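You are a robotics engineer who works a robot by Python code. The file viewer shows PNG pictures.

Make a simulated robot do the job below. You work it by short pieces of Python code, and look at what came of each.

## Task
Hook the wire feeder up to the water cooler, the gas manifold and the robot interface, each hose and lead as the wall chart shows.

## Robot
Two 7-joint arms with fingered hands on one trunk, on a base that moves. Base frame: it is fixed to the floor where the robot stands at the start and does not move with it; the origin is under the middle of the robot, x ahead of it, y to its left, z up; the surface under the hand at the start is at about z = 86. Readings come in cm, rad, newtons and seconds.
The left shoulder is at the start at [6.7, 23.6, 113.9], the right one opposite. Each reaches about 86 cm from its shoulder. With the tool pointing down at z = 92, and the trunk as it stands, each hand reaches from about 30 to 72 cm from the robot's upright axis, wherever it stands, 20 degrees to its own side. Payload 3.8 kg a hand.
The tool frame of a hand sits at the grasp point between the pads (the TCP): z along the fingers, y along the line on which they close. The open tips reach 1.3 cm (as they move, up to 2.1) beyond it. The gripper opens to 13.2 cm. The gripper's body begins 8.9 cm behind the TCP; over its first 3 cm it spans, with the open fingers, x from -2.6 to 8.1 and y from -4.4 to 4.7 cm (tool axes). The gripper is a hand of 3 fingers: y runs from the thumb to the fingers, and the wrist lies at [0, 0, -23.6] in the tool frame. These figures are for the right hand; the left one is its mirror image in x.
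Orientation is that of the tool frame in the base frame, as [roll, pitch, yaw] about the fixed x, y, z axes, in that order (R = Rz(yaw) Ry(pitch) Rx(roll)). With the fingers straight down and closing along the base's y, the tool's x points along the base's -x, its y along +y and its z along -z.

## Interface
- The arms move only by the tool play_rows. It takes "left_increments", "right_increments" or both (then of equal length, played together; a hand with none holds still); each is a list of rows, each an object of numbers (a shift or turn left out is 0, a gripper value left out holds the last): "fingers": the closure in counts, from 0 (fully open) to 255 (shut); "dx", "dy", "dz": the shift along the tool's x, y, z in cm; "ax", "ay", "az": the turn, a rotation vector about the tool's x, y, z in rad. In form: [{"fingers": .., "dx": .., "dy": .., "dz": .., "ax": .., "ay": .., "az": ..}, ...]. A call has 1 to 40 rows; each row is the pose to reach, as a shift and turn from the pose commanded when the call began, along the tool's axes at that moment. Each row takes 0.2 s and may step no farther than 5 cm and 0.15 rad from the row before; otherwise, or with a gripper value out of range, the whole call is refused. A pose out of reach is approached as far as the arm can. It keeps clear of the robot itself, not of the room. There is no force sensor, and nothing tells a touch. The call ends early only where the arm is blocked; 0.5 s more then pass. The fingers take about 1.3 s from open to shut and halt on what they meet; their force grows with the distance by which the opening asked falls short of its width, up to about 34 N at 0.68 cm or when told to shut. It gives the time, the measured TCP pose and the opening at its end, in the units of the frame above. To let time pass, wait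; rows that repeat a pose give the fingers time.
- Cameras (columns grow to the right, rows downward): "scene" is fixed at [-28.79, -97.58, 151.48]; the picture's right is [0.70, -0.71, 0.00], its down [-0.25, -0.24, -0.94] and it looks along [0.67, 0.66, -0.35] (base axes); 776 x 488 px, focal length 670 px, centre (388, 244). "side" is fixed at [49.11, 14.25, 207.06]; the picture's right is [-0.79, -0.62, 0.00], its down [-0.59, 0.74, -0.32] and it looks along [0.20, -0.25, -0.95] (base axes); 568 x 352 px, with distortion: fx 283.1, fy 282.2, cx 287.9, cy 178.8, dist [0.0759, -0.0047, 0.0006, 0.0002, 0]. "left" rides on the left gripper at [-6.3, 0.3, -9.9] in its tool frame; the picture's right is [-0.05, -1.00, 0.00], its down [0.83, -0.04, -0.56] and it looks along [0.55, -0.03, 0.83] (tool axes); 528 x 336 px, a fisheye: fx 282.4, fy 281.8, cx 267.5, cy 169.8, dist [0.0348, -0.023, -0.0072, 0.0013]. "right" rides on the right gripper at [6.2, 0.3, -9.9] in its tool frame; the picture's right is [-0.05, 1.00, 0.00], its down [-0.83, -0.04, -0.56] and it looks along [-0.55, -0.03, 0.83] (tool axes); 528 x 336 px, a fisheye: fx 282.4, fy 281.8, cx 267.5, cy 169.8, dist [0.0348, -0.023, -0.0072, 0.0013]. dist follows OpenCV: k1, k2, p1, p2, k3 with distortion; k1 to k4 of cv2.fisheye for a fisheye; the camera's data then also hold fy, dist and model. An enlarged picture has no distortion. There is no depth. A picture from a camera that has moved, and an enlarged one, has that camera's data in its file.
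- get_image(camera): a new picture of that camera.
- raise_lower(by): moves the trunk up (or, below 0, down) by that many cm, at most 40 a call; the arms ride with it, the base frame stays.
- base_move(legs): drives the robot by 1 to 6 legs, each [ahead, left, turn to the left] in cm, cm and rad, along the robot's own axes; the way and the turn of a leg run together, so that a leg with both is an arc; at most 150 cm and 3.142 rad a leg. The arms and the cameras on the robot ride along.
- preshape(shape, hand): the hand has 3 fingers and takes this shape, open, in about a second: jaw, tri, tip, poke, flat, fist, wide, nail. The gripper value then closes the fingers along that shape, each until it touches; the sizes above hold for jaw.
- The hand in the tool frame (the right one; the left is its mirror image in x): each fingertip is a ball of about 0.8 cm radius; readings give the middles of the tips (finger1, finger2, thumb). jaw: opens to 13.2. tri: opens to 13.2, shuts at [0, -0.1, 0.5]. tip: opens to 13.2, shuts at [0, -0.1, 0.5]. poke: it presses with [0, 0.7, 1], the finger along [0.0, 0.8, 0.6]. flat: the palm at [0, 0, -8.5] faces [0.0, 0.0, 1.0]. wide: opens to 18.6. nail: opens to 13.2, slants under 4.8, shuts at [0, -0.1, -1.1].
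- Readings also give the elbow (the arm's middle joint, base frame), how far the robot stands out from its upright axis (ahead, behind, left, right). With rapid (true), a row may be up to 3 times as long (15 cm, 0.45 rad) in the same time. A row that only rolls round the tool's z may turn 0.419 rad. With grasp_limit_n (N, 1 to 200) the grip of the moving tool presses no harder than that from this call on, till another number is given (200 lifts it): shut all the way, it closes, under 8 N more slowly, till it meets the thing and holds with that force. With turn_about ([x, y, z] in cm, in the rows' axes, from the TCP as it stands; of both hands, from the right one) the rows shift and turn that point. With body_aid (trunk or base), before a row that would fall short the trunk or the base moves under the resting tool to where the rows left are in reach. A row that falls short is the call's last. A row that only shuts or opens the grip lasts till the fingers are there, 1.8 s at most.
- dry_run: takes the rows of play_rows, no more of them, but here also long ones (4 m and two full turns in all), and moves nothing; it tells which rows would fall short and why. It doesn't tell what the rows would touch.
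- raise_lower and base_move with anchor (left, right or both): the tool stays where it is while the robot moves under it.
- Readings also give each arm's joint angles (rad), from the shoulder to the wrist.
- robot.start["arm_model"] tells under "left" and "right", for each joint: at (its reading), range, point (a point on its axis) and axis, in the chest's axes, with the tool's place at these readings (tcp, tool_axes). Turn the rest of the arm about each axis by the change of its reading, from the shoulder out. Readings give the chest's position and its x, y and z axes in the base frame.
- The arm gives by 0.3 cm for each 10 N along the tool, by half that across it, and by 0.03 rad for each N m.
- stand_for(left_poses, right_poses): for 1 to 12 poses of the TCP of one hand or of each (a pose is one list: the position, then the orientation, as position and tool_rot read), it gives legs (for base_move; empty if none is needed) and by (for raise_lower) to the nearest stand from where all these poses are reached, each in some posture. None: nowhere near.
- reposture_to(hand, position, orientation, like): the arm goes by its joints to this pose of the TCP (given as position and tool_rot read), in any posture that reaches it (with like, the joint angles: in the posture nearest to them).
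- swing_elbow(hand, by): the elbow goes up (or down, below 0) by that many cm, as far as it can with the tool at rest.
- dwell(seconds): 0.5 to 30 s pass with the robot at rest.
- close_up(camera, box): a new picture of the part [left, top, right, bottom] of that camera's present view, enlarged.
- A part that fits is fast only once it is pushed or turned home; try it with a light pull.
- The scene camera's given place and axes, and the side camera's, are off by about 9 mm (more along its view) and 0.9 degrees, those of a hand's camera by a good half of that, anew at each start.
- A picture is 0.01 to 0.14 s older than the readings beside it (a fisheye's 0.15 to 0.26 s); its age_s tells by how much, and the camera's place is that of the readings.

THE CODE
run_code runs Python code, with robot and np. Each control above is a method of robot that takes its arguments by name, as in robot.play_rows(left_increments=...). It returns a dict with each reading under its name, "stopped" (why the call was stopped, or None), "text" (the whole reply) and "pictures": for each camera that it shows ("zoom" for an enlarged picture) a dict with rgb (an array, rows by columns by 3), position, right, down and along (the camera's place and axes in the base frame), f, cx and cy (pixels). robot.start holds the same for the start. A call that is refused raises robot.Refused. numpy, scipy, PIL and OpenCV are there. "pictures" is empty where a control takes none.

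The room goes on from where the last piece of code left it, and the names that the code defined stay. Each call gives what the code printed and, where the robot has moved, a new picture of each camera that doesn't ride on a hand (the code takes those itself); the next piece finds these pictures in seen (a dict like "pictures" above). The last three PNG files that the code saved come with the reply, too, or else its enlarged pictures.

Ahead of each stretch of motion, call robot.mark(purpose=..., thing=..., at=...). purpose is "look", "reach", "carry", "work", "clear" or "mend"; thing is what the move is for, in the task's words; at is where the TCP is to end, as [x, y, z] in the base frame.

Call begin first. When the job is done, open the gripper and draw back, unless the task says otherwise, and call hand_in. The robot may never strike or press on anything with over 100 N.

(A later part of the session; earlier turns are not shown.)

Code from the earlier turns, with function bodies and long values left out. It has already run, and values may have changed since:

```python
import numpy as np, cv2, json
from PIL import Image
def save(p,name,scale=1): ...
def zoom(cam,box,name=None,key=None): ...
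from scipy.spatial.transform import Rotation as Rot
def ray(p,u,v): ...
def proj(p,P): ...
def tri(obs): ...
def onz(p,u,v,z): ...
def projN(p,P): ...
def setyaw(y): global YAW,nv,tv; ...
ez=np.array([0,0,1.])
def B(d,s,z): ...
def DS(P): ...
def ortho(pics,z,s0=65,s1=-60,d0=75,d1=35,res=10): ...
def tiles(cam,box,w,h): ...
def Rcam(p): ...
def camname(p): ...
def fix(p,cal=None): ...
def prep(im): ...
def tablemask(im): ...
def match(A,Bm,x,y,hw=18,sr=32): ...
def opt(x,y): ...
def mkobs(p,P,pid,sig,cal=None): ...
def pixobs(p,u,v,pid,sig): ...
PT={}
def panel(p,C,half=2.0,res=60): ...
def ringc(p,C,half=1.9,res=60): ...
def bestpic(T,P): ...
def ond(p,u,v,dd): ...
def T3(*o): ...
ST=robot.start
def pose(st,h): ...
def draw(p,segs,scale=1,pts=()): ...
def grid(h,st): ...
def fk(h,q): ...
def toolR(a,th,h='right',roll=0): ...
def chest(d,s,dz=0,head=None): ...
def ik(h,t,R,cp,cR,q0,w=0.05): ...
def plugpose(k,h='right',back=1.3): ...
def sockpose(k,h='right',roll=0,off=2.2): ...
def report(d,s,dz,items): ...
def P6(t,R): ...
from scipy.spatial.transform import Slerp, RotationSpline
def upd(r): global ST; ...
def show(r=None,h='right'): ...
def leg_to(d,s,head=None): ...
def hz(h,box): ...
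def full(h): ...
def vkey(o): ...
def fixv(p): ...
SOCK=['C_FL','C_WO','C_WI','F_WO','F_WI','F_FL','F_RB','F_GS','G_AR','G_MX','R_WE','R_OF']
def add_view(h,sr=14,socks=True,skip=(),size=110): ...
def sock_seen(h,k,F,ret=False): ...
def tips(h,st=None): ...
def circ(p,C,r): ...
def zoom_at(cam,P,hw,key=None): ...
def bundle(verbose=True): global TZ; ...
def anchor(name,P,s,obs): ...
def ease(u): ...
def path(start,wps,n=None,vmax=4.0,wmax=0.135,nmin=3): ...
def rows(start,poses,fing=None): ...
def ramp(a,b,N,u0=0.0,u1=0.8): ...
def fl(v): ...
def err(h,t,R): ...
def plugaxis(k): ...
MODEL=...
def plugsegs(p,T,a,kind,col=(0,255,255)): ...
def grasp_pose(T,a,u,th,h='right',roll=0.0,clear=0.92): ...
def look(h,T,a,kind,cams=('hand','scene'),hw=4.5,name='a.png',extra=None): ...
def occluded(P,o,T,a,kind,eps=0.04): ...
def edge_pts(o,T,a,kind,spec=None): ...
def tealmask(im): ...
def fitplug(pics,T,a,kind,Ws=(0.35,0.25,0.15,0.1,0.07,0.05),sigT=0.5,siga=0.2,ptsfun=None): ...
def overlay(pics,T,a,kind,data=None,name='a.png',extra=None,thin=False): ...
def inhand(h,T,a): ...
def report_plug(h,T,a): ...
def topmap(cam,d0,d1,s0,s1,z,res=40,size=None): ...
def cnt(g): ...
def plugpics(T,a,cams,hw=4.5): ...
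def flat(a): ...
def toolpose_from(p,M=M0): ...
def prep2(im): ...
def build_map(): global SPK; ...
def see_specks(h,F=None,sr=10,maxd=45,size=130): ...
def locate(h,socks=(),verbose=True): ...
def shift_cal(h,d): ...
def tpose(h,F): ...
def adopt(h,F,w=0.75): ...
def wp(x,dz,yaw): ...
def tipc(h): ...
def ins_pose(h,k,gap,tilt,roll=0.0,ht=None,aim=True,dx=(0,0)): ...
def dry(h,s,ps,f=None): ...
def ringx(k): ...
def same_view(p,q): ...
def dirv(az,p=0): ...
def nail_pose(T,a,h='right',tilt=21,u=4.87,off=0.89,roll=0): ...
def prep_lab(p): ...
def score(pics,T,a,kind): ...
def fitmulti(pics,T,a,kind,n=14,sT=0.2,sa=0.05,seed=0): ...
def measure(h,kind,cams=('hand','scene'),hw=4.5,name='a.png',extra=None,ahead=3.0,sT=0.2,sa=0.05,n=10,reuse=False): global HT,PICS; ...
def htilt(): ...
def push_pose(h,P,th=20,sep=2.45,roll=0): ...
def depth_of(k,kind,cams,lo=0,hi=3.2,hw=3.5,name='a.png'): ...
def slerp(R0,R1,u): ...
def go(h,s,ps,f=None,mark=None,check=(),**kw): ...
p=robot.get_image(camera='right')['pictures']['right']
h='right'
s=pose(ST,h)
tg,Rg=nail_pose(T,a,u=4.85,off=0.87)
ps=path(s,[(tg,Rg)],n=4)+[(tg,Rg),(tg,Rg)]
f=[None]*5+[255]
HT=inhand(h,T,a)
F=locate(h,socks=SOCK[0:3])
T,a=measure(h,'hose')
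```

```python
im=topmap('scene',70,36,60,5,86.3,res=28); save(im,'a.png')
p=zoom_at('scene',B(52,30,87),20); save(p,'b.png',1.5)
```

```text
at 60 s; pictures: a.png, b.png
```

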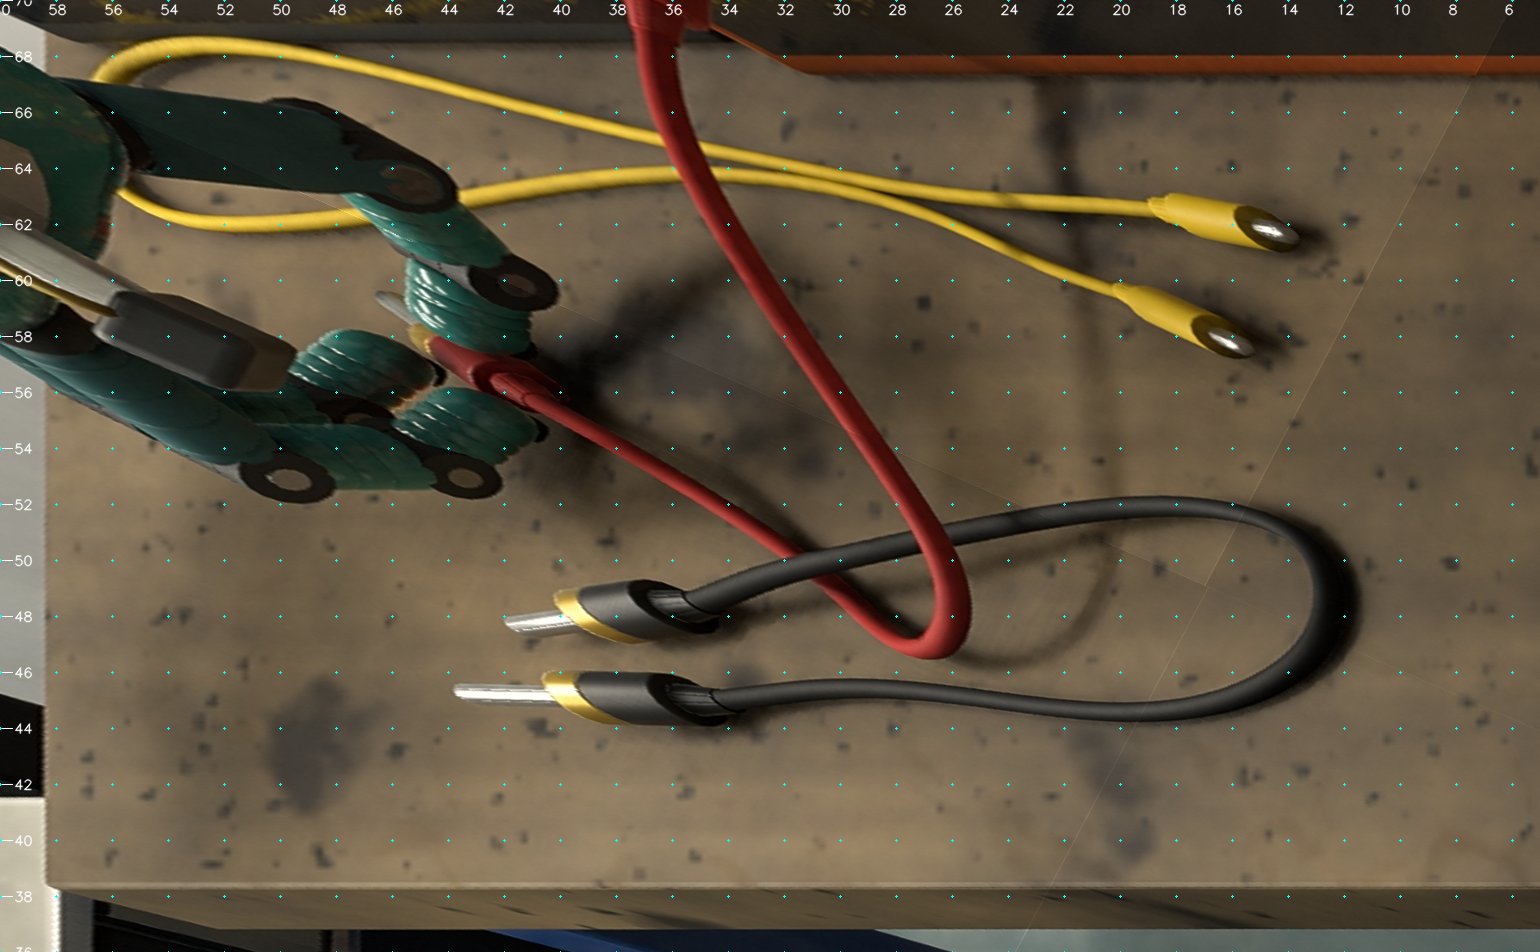

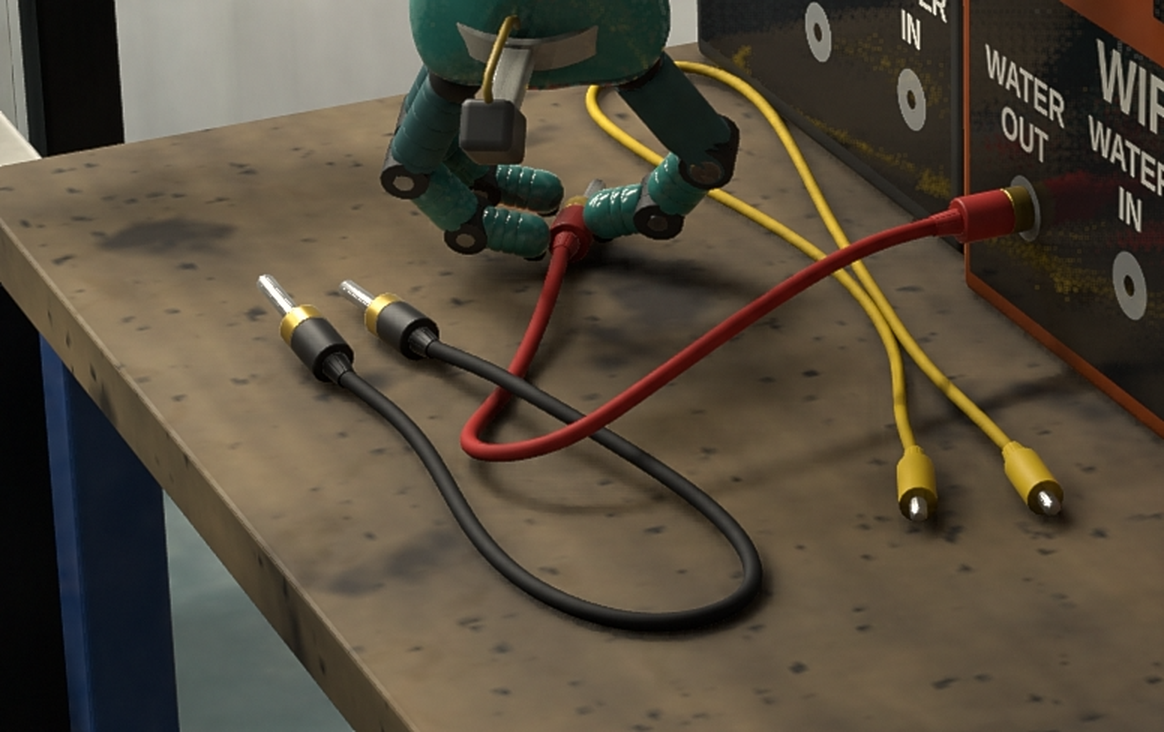

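```python
s=pose(ST,h)
pre=ins_pose(h,'C_WI',0.8,htilt())
up=[(s[0]+ez*z,s[1]) for z in (0.5,1.3)]
mid=(B(*(0.45*DS(s[0])+0.55*DS(pre[0])))*[1,1,0]+ez*(pre[0][2]-0.1), Slerp([0,1],Rot.from_matrix([s[1],pre[1]]))(0.6).as_matrix())
ps=up+path(up[-1],[(s[0]+ez*2.6,Slerp([0,1],Rot.from_matrix([s[1],pre[1]]))(0.1).as_matrix()),mid,pre],vmax=2.0,wmax=0.11)
for t,R in ps: print(DS(t).round(1),DS(t+R@HT[0]).round(1))
r=go(h,s,ps,None,mark=('carry','red hose, second plug, to water cooler WATER IN'),check=[ins_pose(h,'C_WI',-1.5,htilt())])
```

```text
[56.2 41.4 87. ] [58.9 45.  87.2]
[56.2 41.4 87.8] [58.9 45.  88. ]
[56.2 41.4 88.1] [58.9 45.  88.3]
[56.2 41.4 88.9] [59.1 44.8 89.1]
[56.4 41.4 89.5] [59.6 44.5 89.7]
[57.  41.1 90. ] [60.5 43.8 90.2]
[58.  40.6 90.4] [61.8 42.9 90.6]
[59.2 40.  90.6] [63.2 41.9 90.8]
[60.2 39.5 90.7] [64.4 41.  90.9]
[61.  39.1 90.8] [65.4 40.1 90.9]
[61.9 38.7 90.8] [66.3 39.2 91. ]
[62.6 38.3 90.8] [67.1 38.4 91. ]
[63.1 38.1 90.8] [67.5 38.  91. ]
[63.2 38.  90.8] [67.7 37.8 91. ]
t=62.9 right stopped: None DS [63.1  38.07 90.86] gap 0.77 q [ 2.5   0.22 -2.21  1.35 -1.07  0.78  2.93] elbow [ 41.  16. 129.] tips [[1.1, 1.19, -0.98], [-1.21, 1.06, -1.12], [-0.06, -1.5, -1.19]]
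([-0.11, 0.05, 0.03], [-0.0024, -0.0018, 0.0042])
at 63 s; pictures: scene, side
```

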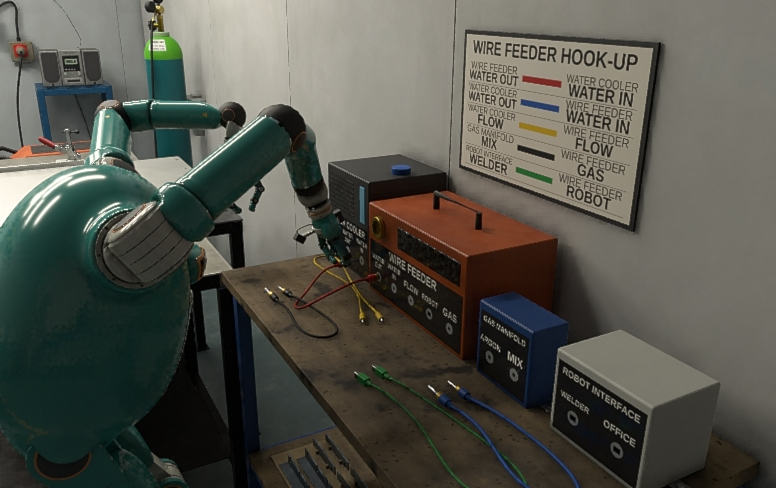

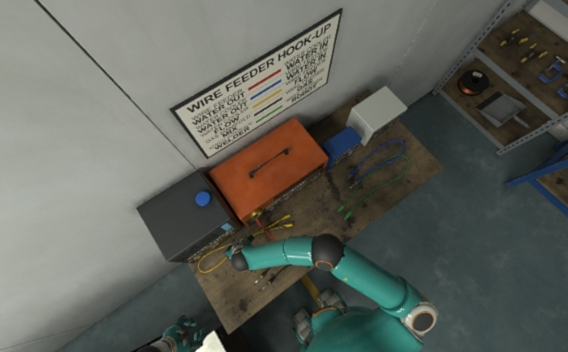

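```python
p=zoom_at('scene',B(57,37,88),14); save(p,'b.png',1.5)
p=robot.get_image(camera='right')['pictures']['right']; Image.fromarray(p['rgb']).resize((1056,672)).save('r.png')
p=robot.get_image(camera='left')['pictures']['left']; Image.fromarray(p['rgb']).resize((1056,672)).save('l.png')
```

```text
at 63 s; pictures: b.png, r.png, l.png
```

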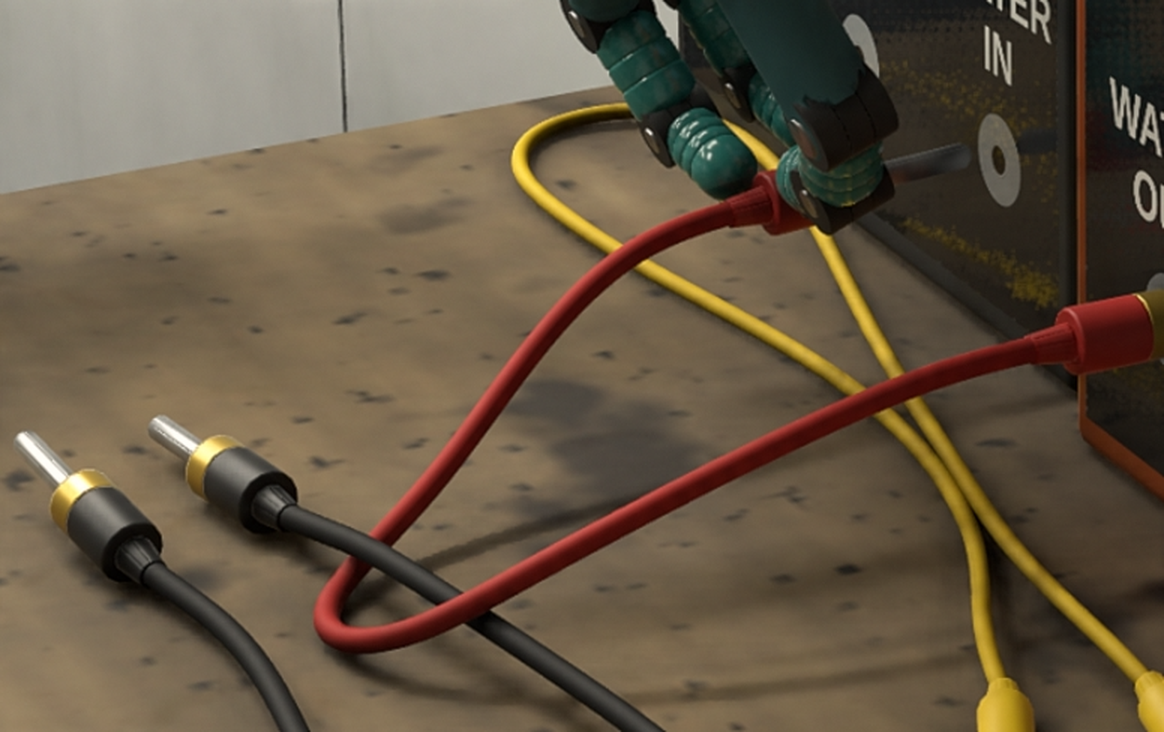

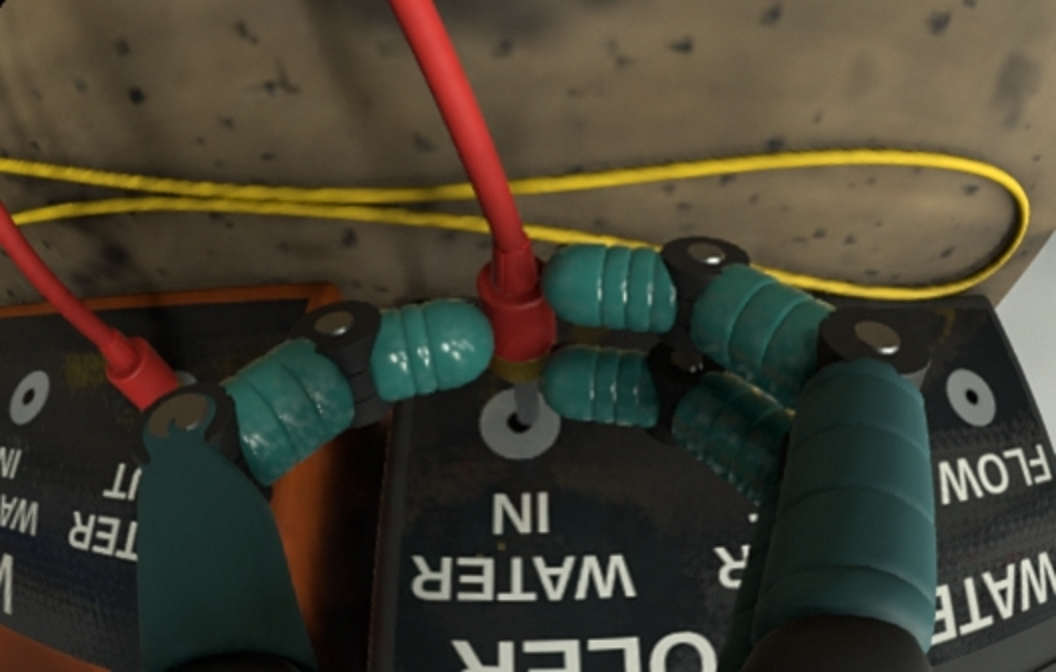

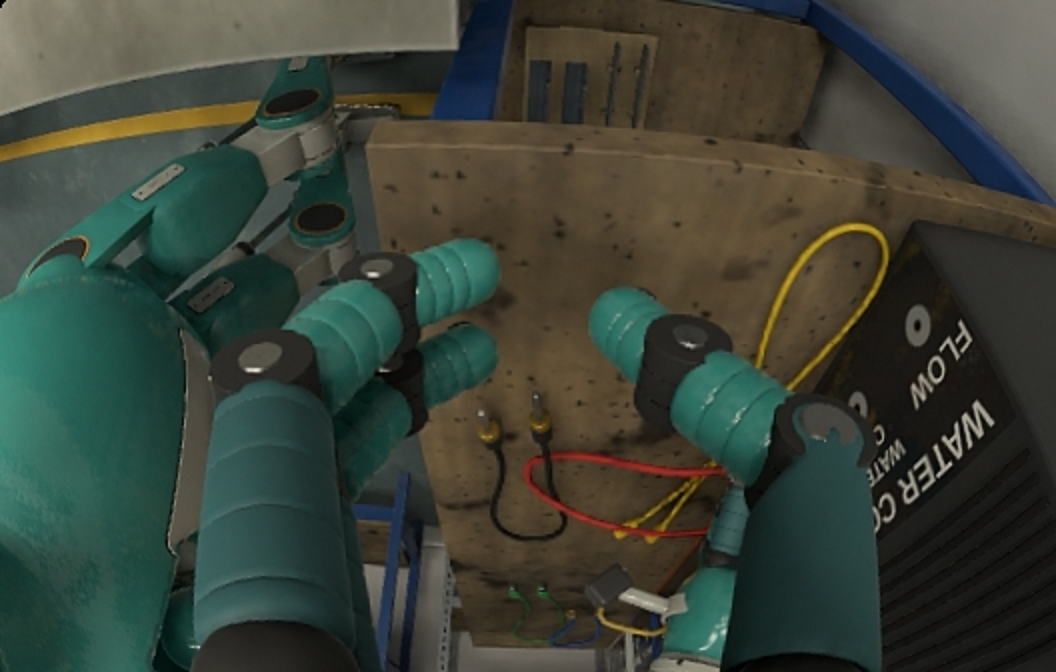

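```python
F=locate(h,socks=SOCK[0:5]); adopt(h,F)
T,a=measure(h,'hose',extra=ringx('C_WI'))
print(DS(T)-DS(PT['C_WI']))
```

```text
located right specks 19 socks 1 inliers 18 med 0.85 corr [0.0059, 0.14, 0.058, -0.0014, -0.0006, -0.0006]
picture - reading [0.19 0.07 0.03] [-0.0011 -0.001   0.0029]
scores [172, 170, 169, 167, 166, 165] spread [0.0, 0.02, 0.03, 0.03, 0.02, 0.04]
tip [67.74 38.02 91.16] az 0.5 pitch 2.8 | in hand [-4.3  -0.22  1.34] tilt 18.1 yaw -1.0
   finger u 5.88 lateral 1.31 above 0.50   finger u 3.72 lateral 1.21 above 1.31   finger u 4.79 lateral -1.37 above 1.04
[-0.72535536  0.18141575  0.17771158]
at 63 s; pictures: a.png
```

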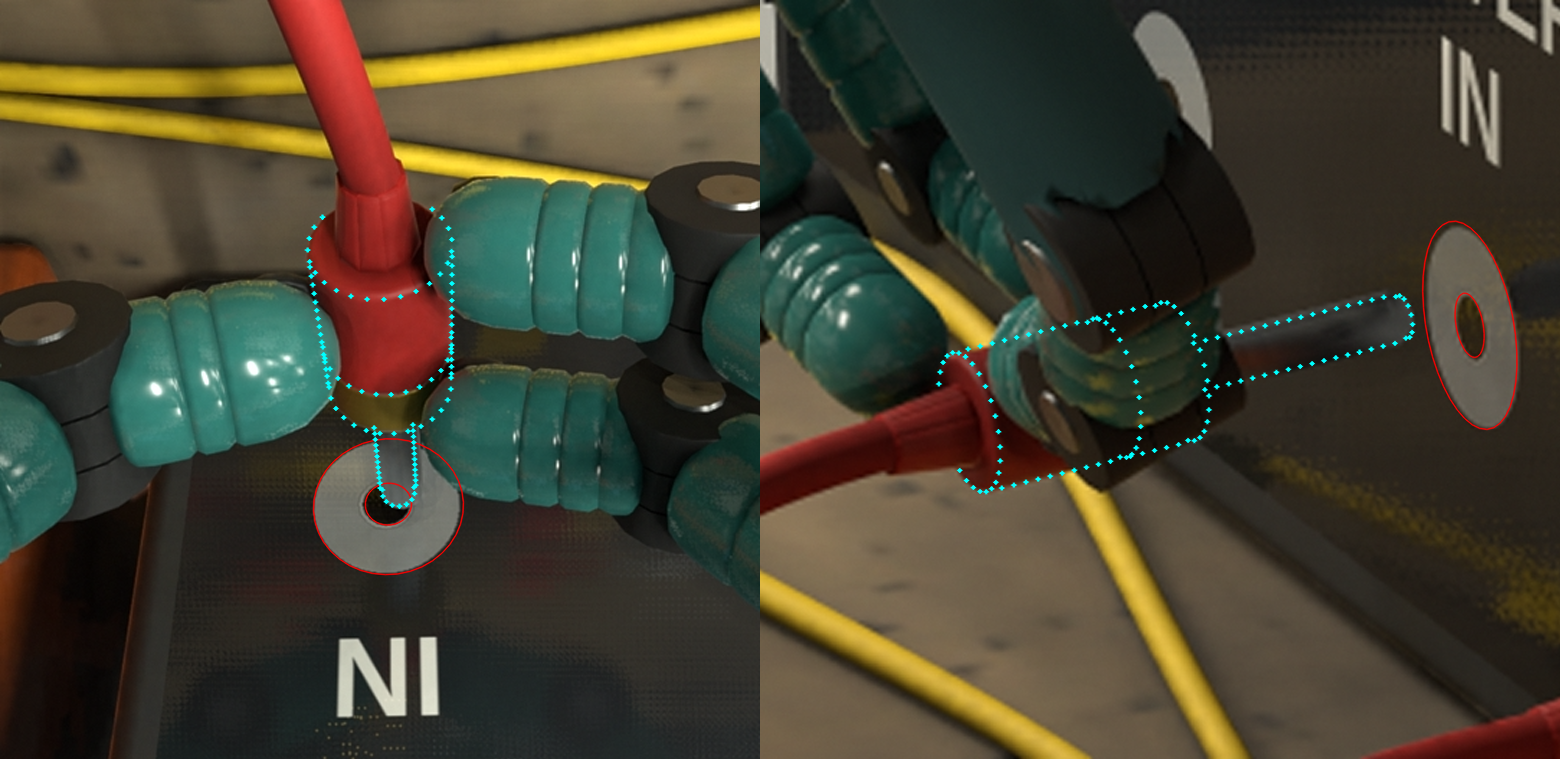

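```python
s=pose(ST,h); th=htilt()
ps=[ins_pose(h,'C_WI',g,th) for g in (0.6,0.4,0.15,-0.15,-0.5,-0.9)]
r=go(h,s,ps,None,mark=('work','red hose, second plug, into water cooler WATER IN'))
```

```text
t=64.6 right stopped: None DS [64.78 37.84 90.9 ] gap 0.79 q [ 2.43  0.23 -2.17  1.23 -1.02  0.86  2.81] elbow [ 43.  16. 128.] tips [[1.25, 1.26, -1.09], [-1.24, 1.18, -1.0], [0.03, -1.34, -1.16]]
([-0.08, -0.14, -0.03], [0.0006, -0.0016, -0.0023])
at 65 s; pictures: scene, side
```

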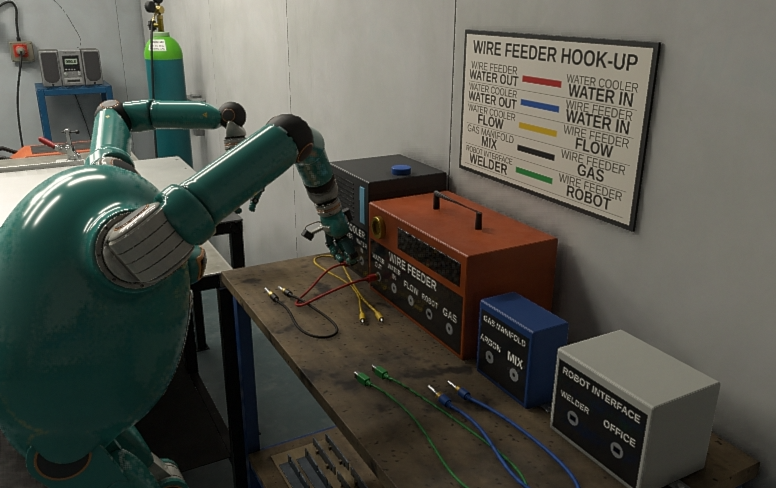

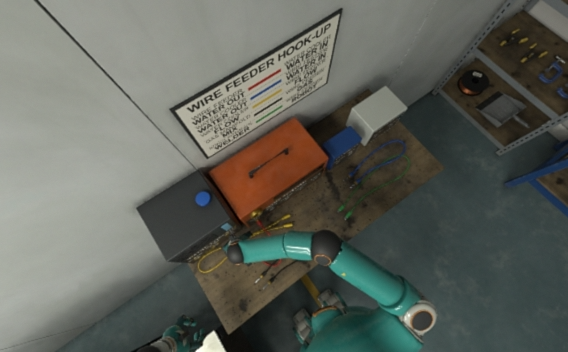

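```python
F=locate(h,socks=SOCK[0:5]); adopt(h,F)
T,a=measure(h,'hose',extra=ringx('C_WI'))
print(DS(T)-DS(PT['C_WI']))
```

```text
located right specks 16 socks 1 inliers 15 med 0.85 corr [0.0513, 0.0942, 0.1428, -0.0024, -0.0012, 0.0002]
picture - reading [0.09 0.14 0.01] [-0.0048  0.0008  0.0006]
scores [159, 159, 158, 158, 158, 157] spread [0.0, 0.01, 0.06, 0.01, 0.02, 0.04]
tip [69.36 37.73 90.94] az -1.3 pitch 0.7 | in hand [-4.29 -0.28  1.38] tilt 17.6 yaw -2.2
   finger u 6.08 lateral 1.31 above 0.64   finger u 3.68 lateral 1.32 above 1.27   finger u 4.84 lateral -1.24 above 1.08
[ 0.88884872 -0.10616797 -0.04838715]
at 65 s; pictures: a.png
```

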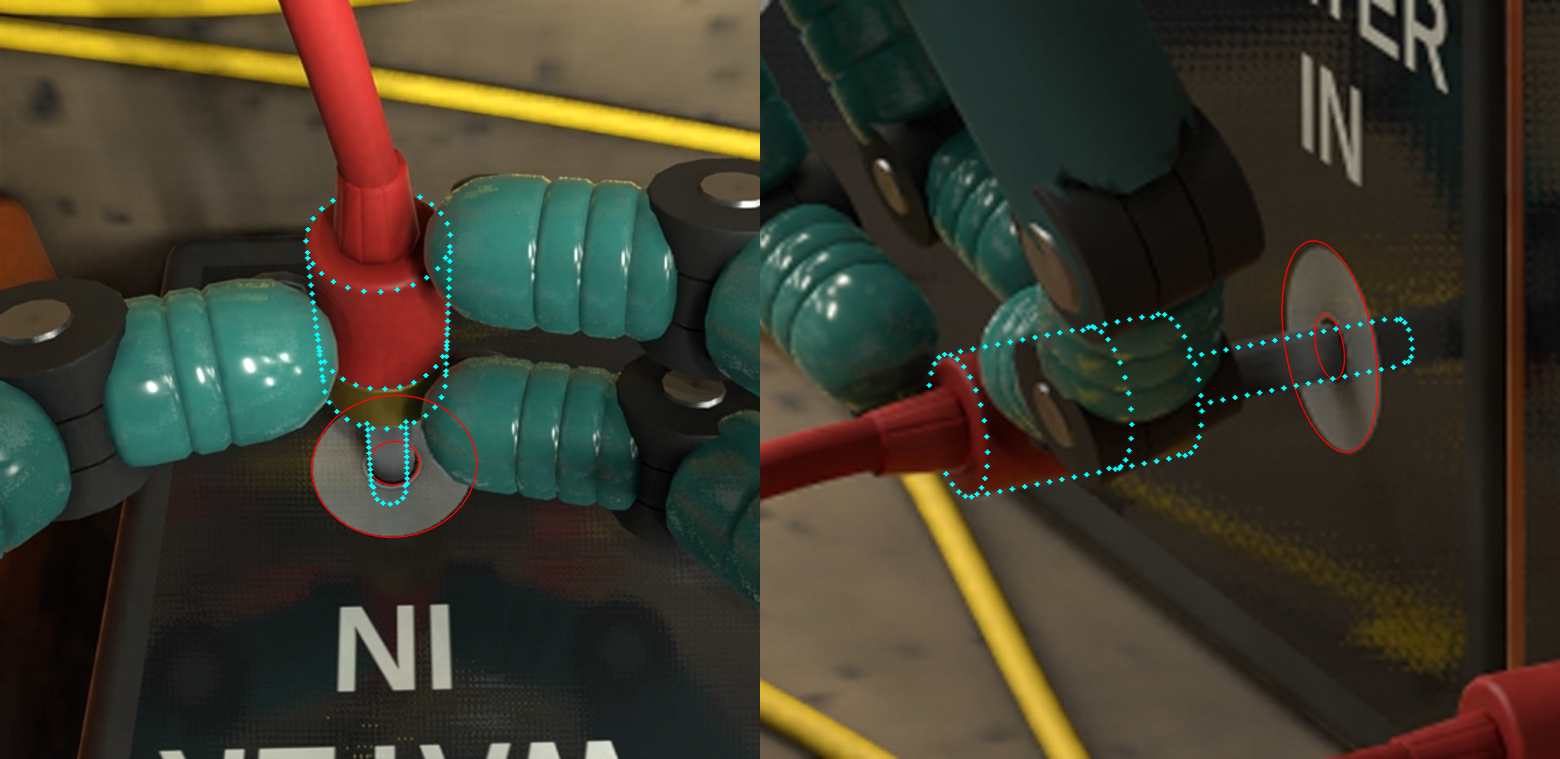

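```python
s=pose(ST,h)
cor=-(DS(T)-DS(PT['C_WI'])); cor=cor[1]*tv*0.5
ps=[(s[0],s[1])]+[(s[0]+nv*x+cor,s[1]) for x in (0.3,0.7,1.1,1.5,1.8,2.0)]
r=go(h,s,ps,[255]*7,mark=('work','red hose, second plug, push home in water cooler WATER IN'),grasp_limit_n=30)
```

```text
t=66.5 right stopped: None DS [66.88 37.99 91.15] gap 0.0 q [ 2.39  0.21 -2.15  1.12 -1.    0.91  2.73] elbow [ 43.  16. 126.] tips [[1.26, 0.02, -1.4], [-1.15, 0.11, -1.26], [0.04, -0.17, -1.48]]
([0.03, -0.01, 0.24], [-0.0, 0.002, -0.0])
at 66 s; pictures: scene, side
```

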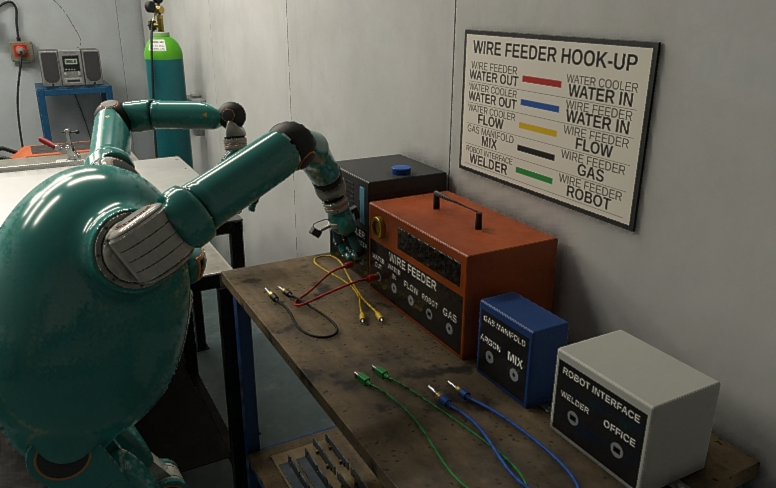

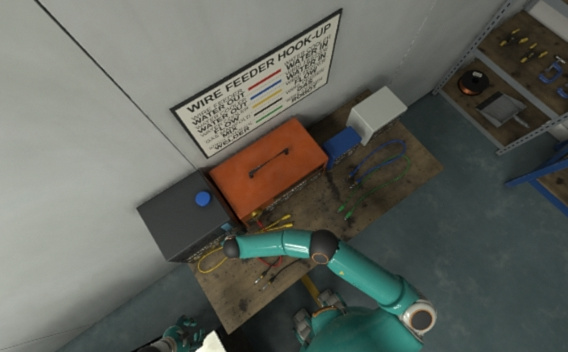

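```python
F=locate(h,socks=SOCK[0:5]); adopt(h,F)
x=depth_of('C_WI','hose',['right','scene'])
print(tips(h))
```

```text
located right specks 13 socks 0 inliers 12 med 0.87 corr [-0.0308, 0.2205, 0.0221, 0.0006, -0.0002, 0.0011]
picture - reading [0.03 0.07 0.05] [-0.0013  0.      0.0017]
right depth 0.00 score 39
scene depth 0.12 score 57
depth 0.00 of 2.87
[array([73.27505308, 18.36420022, 92.12699472]), array([75.54996192, 17.83390004, 92.74292613]), array([74.31918311, 17.88087232, 92.58206244])]
at 69 s; pictures: a.png
```

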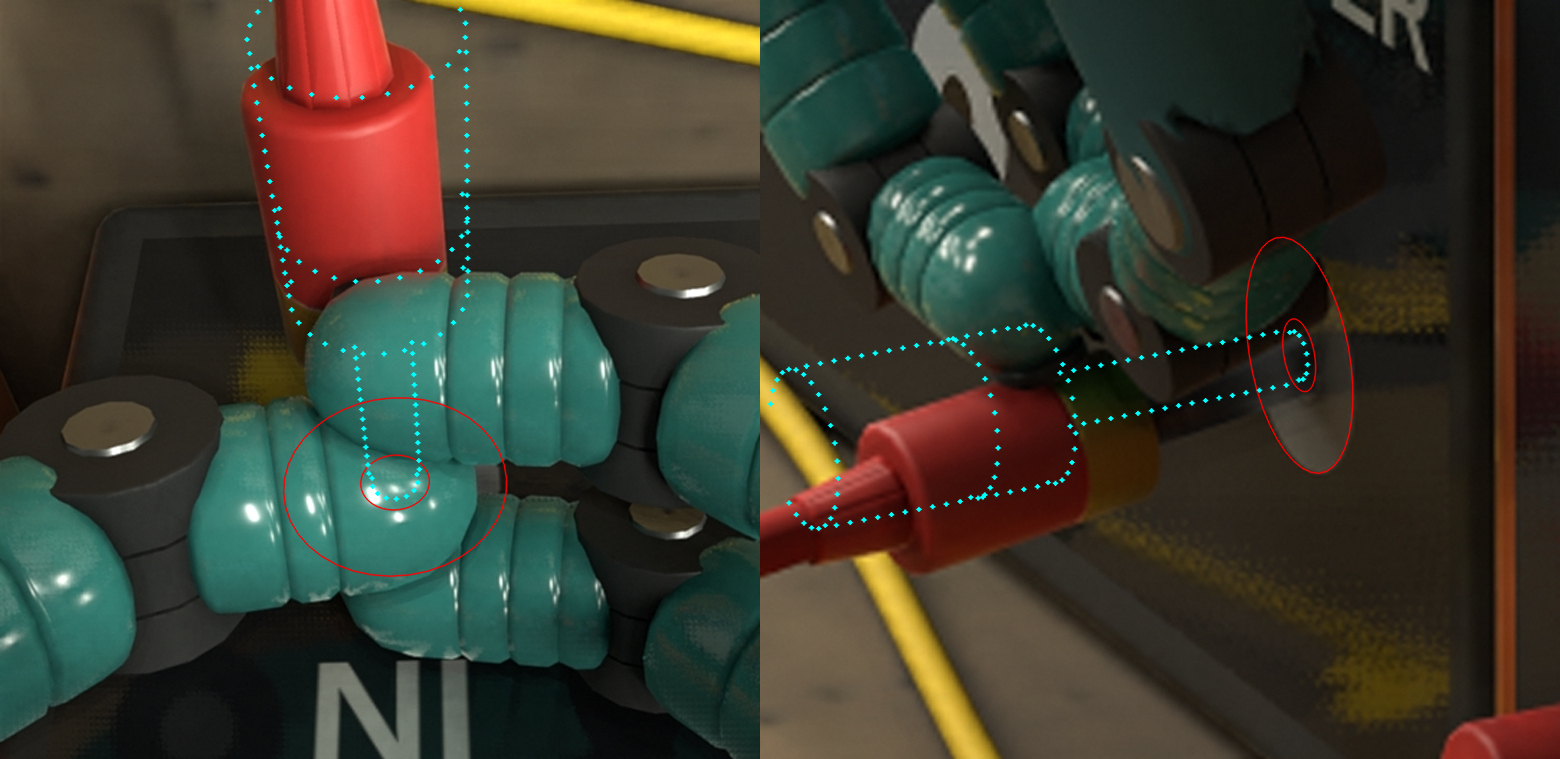

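```python
a0=dirv(4,12); print(DS(a0))
T0=PT['C_WI']+a0*1.2
pics=[zoom_at('right',PT['C_WI']-nv*3,4.5),zoom_at('scene',PT['C_WI']-nv*3,7)]
T,a=fitmulti(pics,T0,a0,'hose',10,0.2,0.06); report_plug(h,T,a); overlay(pics,T,a,'hose',name='a.png',extra=ringx('C_WI'))
print(DS(T)-DS(PT['C_WI']))
```

```text
[0.97576488 0.06823213 0.20791169]
scores [195, 193, 193, 193, 187, 156] spread [0.0, 0.03, 0.02, 0.02, 0.14, 0.61]
tip [69.28 37.78 90.96] az 2.0 pitch 6.2 | in hand [-2.19 -0.3   0.95] tilt 11.9 yaw 1.2
   finger u 3.85 lateral 0.40 above 1.56   finger u 1.46 lateral 0.44 above 1.91   finger u 2.68 lateral 0.18 above 1.88
[ 0.81379408 -0.05938967 -0.02309921]
at 71 s; pictures: a.png
```

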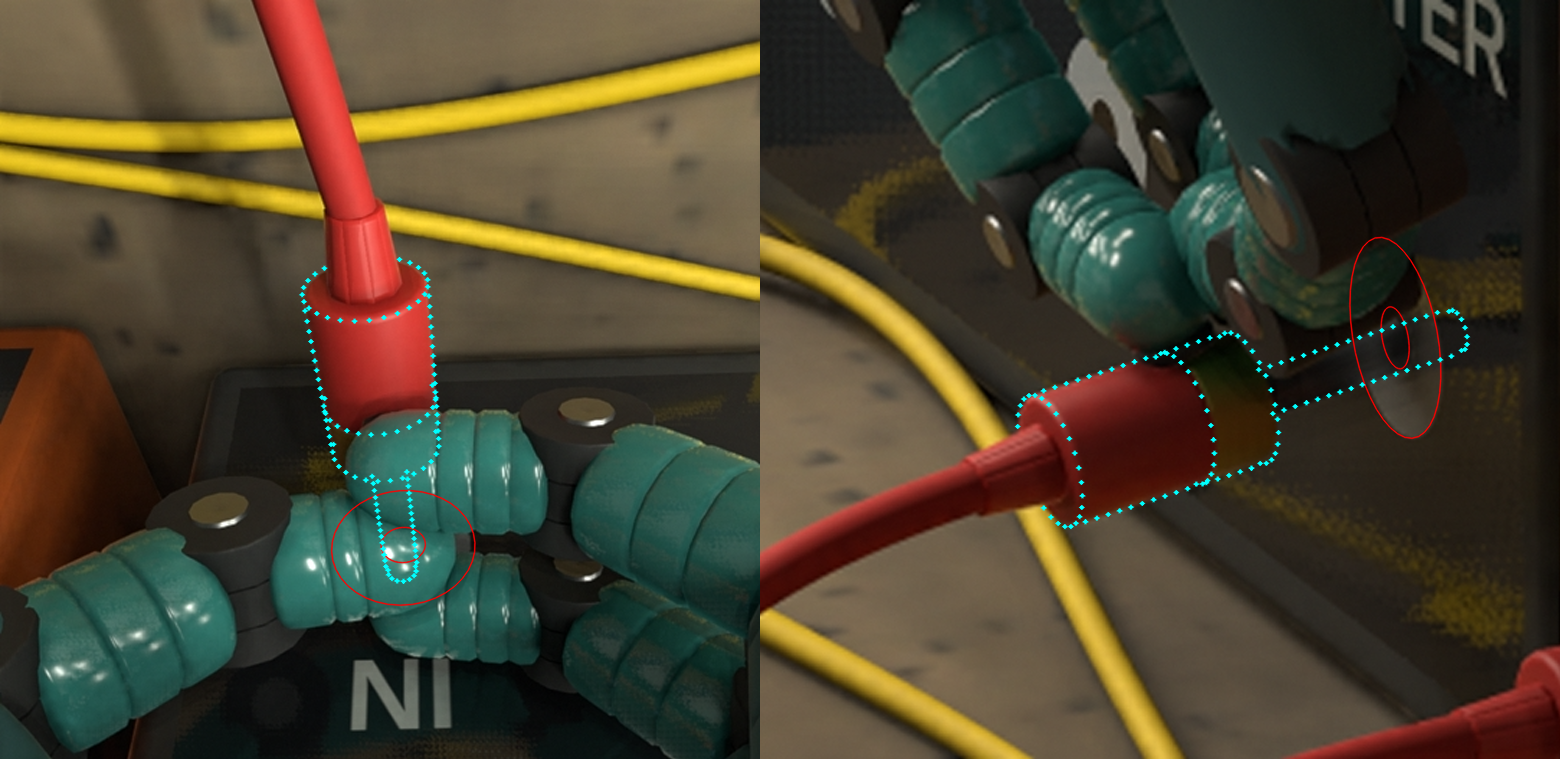

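```python
s=pose(ST,h)
P=PT['C_WI']+nv*0.81-nv*(5.46+0.69+0.45)-ez*0.25+tv*(-0.1)
pp=push_pose(h,P)
p1=(s[0]+ez*0.5,s[1]); p2=(s[0]+ez*0.9-nv*0.2,s[1])
p3=(pp[0]+ez*1.3+nv*0.4,Slerp([0,1],Rot.from_matrix([s[1],pp[1]]))(0.85).as_matrix())
ps=[p1]+path(p1,[p2,p3,pp],n=8)
f=[None]+ramp(230,cnt(2.4),8,0,0.5)
for t,R in ps: print(DS(t+R@[0,0,-1.13]).round(2))
r=go(h,s,ps,f,mark=('mend','red hose, second plug: fingers behind its body'),grasp_limit_n=25,check=[(pp[0]+nv*3.4,pp[1])])
```

```text
[66.55 38.03 92.76]
[66.28 38.03 93.16]
[65.58 37.99 93.13]
[64.71 37.86 92.99]
[63.94 37.69 92.74]
[63.25 37.54 92.38]
[62.65 37.47 91.92]
[62.28 37.47 91.  ]
[62.17 37.47 90.55]
t=75.1 right stopped: None DS [62.58 37.3  89.11] gap 2.37 q [ 2.44  0.25 -2.16  1.39 -1.17  0.8   2.5 ] elbow [ 43.  16. 128.] tips [[1.29, 2.02, -1.12], [-1.12, 2.02, -1.09], [-0.02, -2.22, -1.21]]
([0.02, -0.16, -0.38], [0.006, 0.0045, 0.0002])
at 75 s; pictures: scene, side
```

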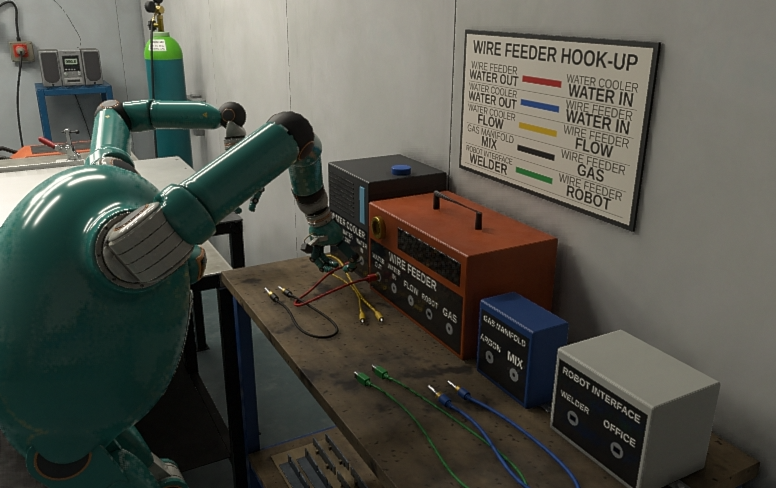

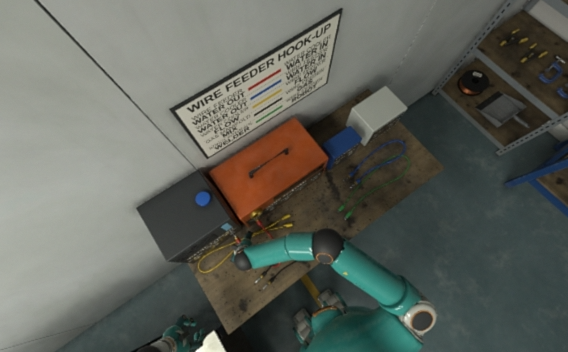

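```python
F=locate(h,socks=SOCK[0:5]); adopt(h,F)
pics=[zoom_at('right',PT['C_WI']-nv*3,4.5),zoom_at('scene',PT['C_WI']-nv*3,7)]
T,a=fitmulti(pics,T,a,'hose',10,0.2,0.06); report_plug(h,T,a); overlay(pics,T,a,'hose',name='a.png',extra=ringx('C_WI'))
print(DS(T)-DS(PT['C_WI']))
```

```text
located right specks 14 socks 1 inliers 13 med 0.96 corr [-0.0807, 0.2493, 0.0692, 0.0038, -0.0015, 0.0012]
picture - reading [-0.02  0.09  0.08] [-0.0025  0.0033 -0.0026]
scores [175, 175, 174, 174, 173, 173] spread [0.0, 0.01, 0.05, 0.14, 0.15, 0.15]
tip [69.28 37.82 91.06] az 2.6 pitch 7.3 | in hand [-6.29 -3.    0.49] tilt 13.9 yaw -26.0
   finger u 9.16 lateral 1.01 above -0.36   finger u 7.05 lateral 1.93 above 0.06   finger u 6.18 lateral -1.93 above 0.37
[ 0.80893227 -0.01228995  0.07399247]
at 75 s; pictures: a.png
```

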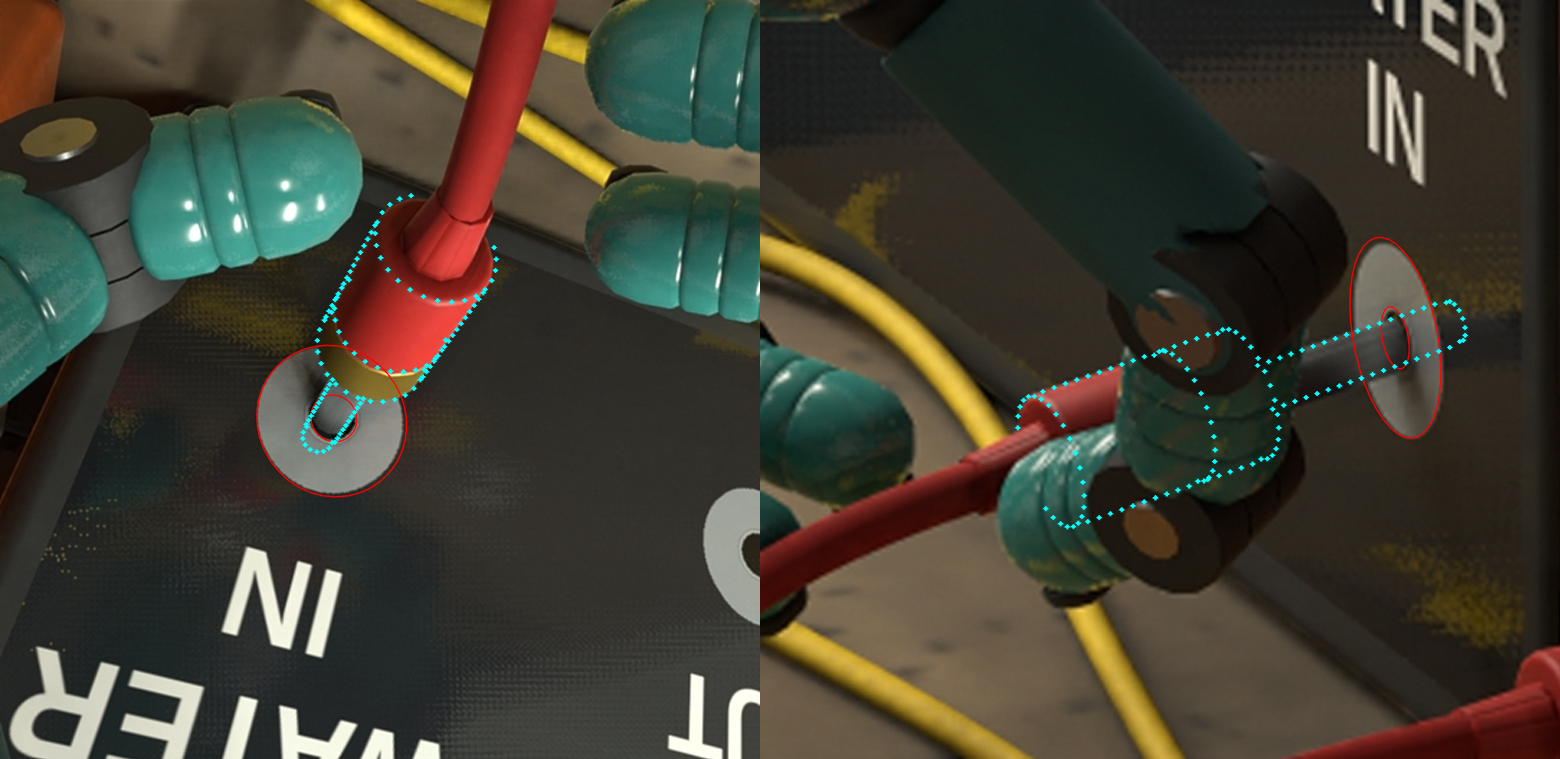

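```python
s=pose(ST,h); S=PT['C_WI']
seq=[(-5.75,-0.3,-0.8),(-5.75,-0.3,-0.85),(-5.7,-0.3,-0.85),(-5.3,-0.27,-0.7),(-4.9,-0.15,-0.45),(-4.5,-0.05,-0.2),(-4.0,0,-0.05),(-3.5,0,0),(-3.0,0,0),(-2.6,0,0),(-2.35,0,0)]
ps=[push_pose(h,S+nv*x+tv*y+ez*z) for x,y,z in seq]
f=[cnt(1.6),cnt(0.8)]+[cnt(0.5)]*9
r=go(h,s,ps,f,mark=('work','red hose, second plug, push home in water cooler WATER IN'),grasp_limit_n=25)
```

```text
t=78.3 right stopped: None DS [65.25 37.55 89.82] gap 0.36 q [ 2.38  0.23 -2.14  1.23 -1.14  0.87  2.38] elbow [ 43.  16. 126.] tips [[1.17, 0.96, -0.98], [-1.21, 1.03, -1.19], [-0.05, -0.85, -1.38]]
([-0.75, -0.02, 0.08], [-0.0069, 0.0038, 0.0006])
at 78 s; pictures: scene, side
```

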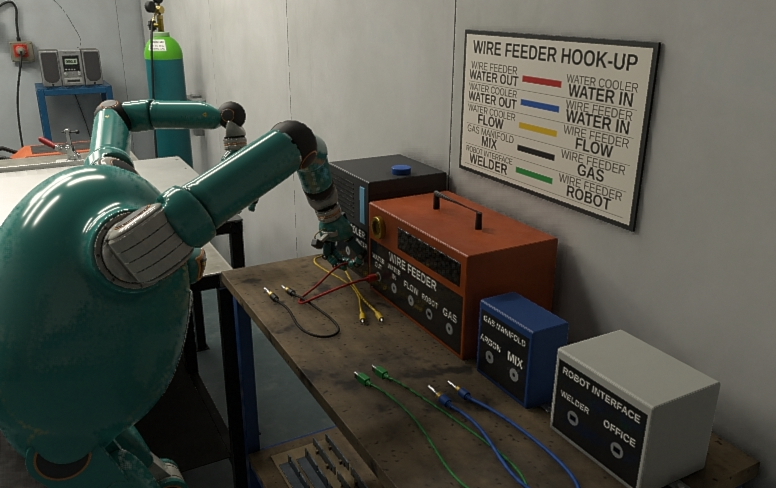

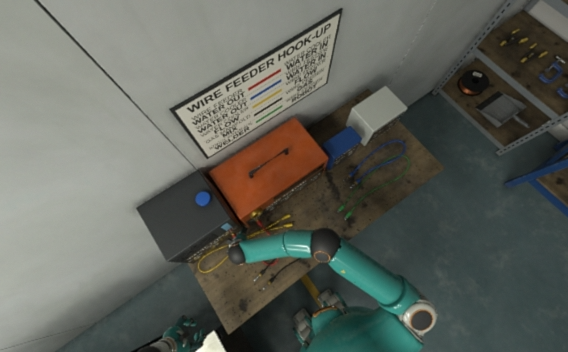

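```python
F=locate(h,socks=SOCK[0:5]); adopt(h,F)
x=depth_of('C_WI','hose',['right','scene'])
print([DS(t).round(2) for t in tips(h)])
```

```text
located right specks 10 socks 0 inliers 9 med 0.99 corr [0.0623, 0.0627, -0.0827, 0.0003, -0.0007, 0.0005]
picture - reading [-0.05  0.03 -0.15] [-0.0031 -0.0012 -0.0004]
right depth 2.80 score 74
scene depth 2.96 score 43
depth 2.80 of 2.87
[array([63.48, 37.83, 90.12]), array([65.32, 39.06, 91.  ]), array([65.18, 36.86, 91.17])]
at 78 s; pictures: a.png
```

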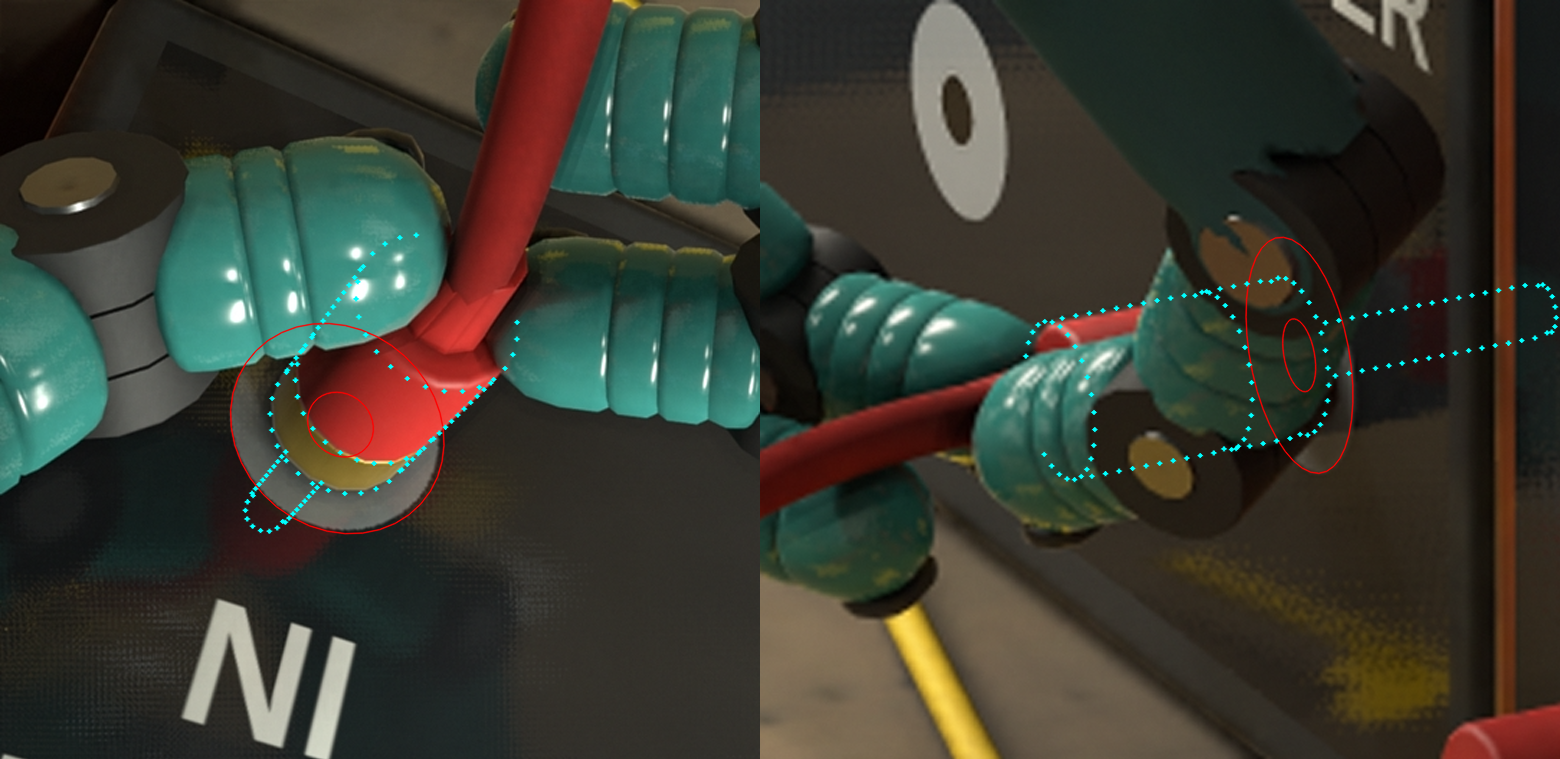

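```python
def pulltest(h,S,x0,thing,pp=push_pose,un=1.0,pull=0.6,op=2.4):
    s=pp(h,S+nv*x0)
    ps=[pp(h,S+nv*(x0-d)) for d in (un/2,un,un,un+pull/2,un+pull,un+pull)]
    r=go(h,s,ps,[None,None,255,255,255,255],mark=('work',thing+': light pull'),grasp_limit_n=5)
    s=ps[-1]
    r=go(h,s,[s],[cnt(op)],mark=('clear',thing),grasp_limit_n=25)
pulltest(h,PT['C_WI'],-2.35,'red hose in water cooler WATER IN')
```

```text
t=80.2 right stopped: None DS [64.65 37.56 89.72] gap 0.12 q [ 2.41  0.24 -2.14  1.28 -1.15  0.86  2.42] elbow [ 43.  16. 127.] tips [[1.17, 0.81, -1.08], [-1.22, 0.8, -1.14], [0.01, -0.99, -1.15]]
([0.25, -0.01, -0.02], [-0.0052, -0.001, -0.0017])
t=81.4 right stopped: None DS [64.39 37.48 89.76] gap 2.38 q [ 2.41  0.24 -2.14  1.29 -1.15  0.85  2.42] elbow [ 43.  16. 127.] tips [[1.21, 2.13, -1.08], [-1.16, 2.07, -1.08], [0.01, -2.1, -1.17]]
([-0.01, -0.09, 0.02], [-0.0072, 0.0024, -0.0007])
at 81 s; pictures: scene, side
```

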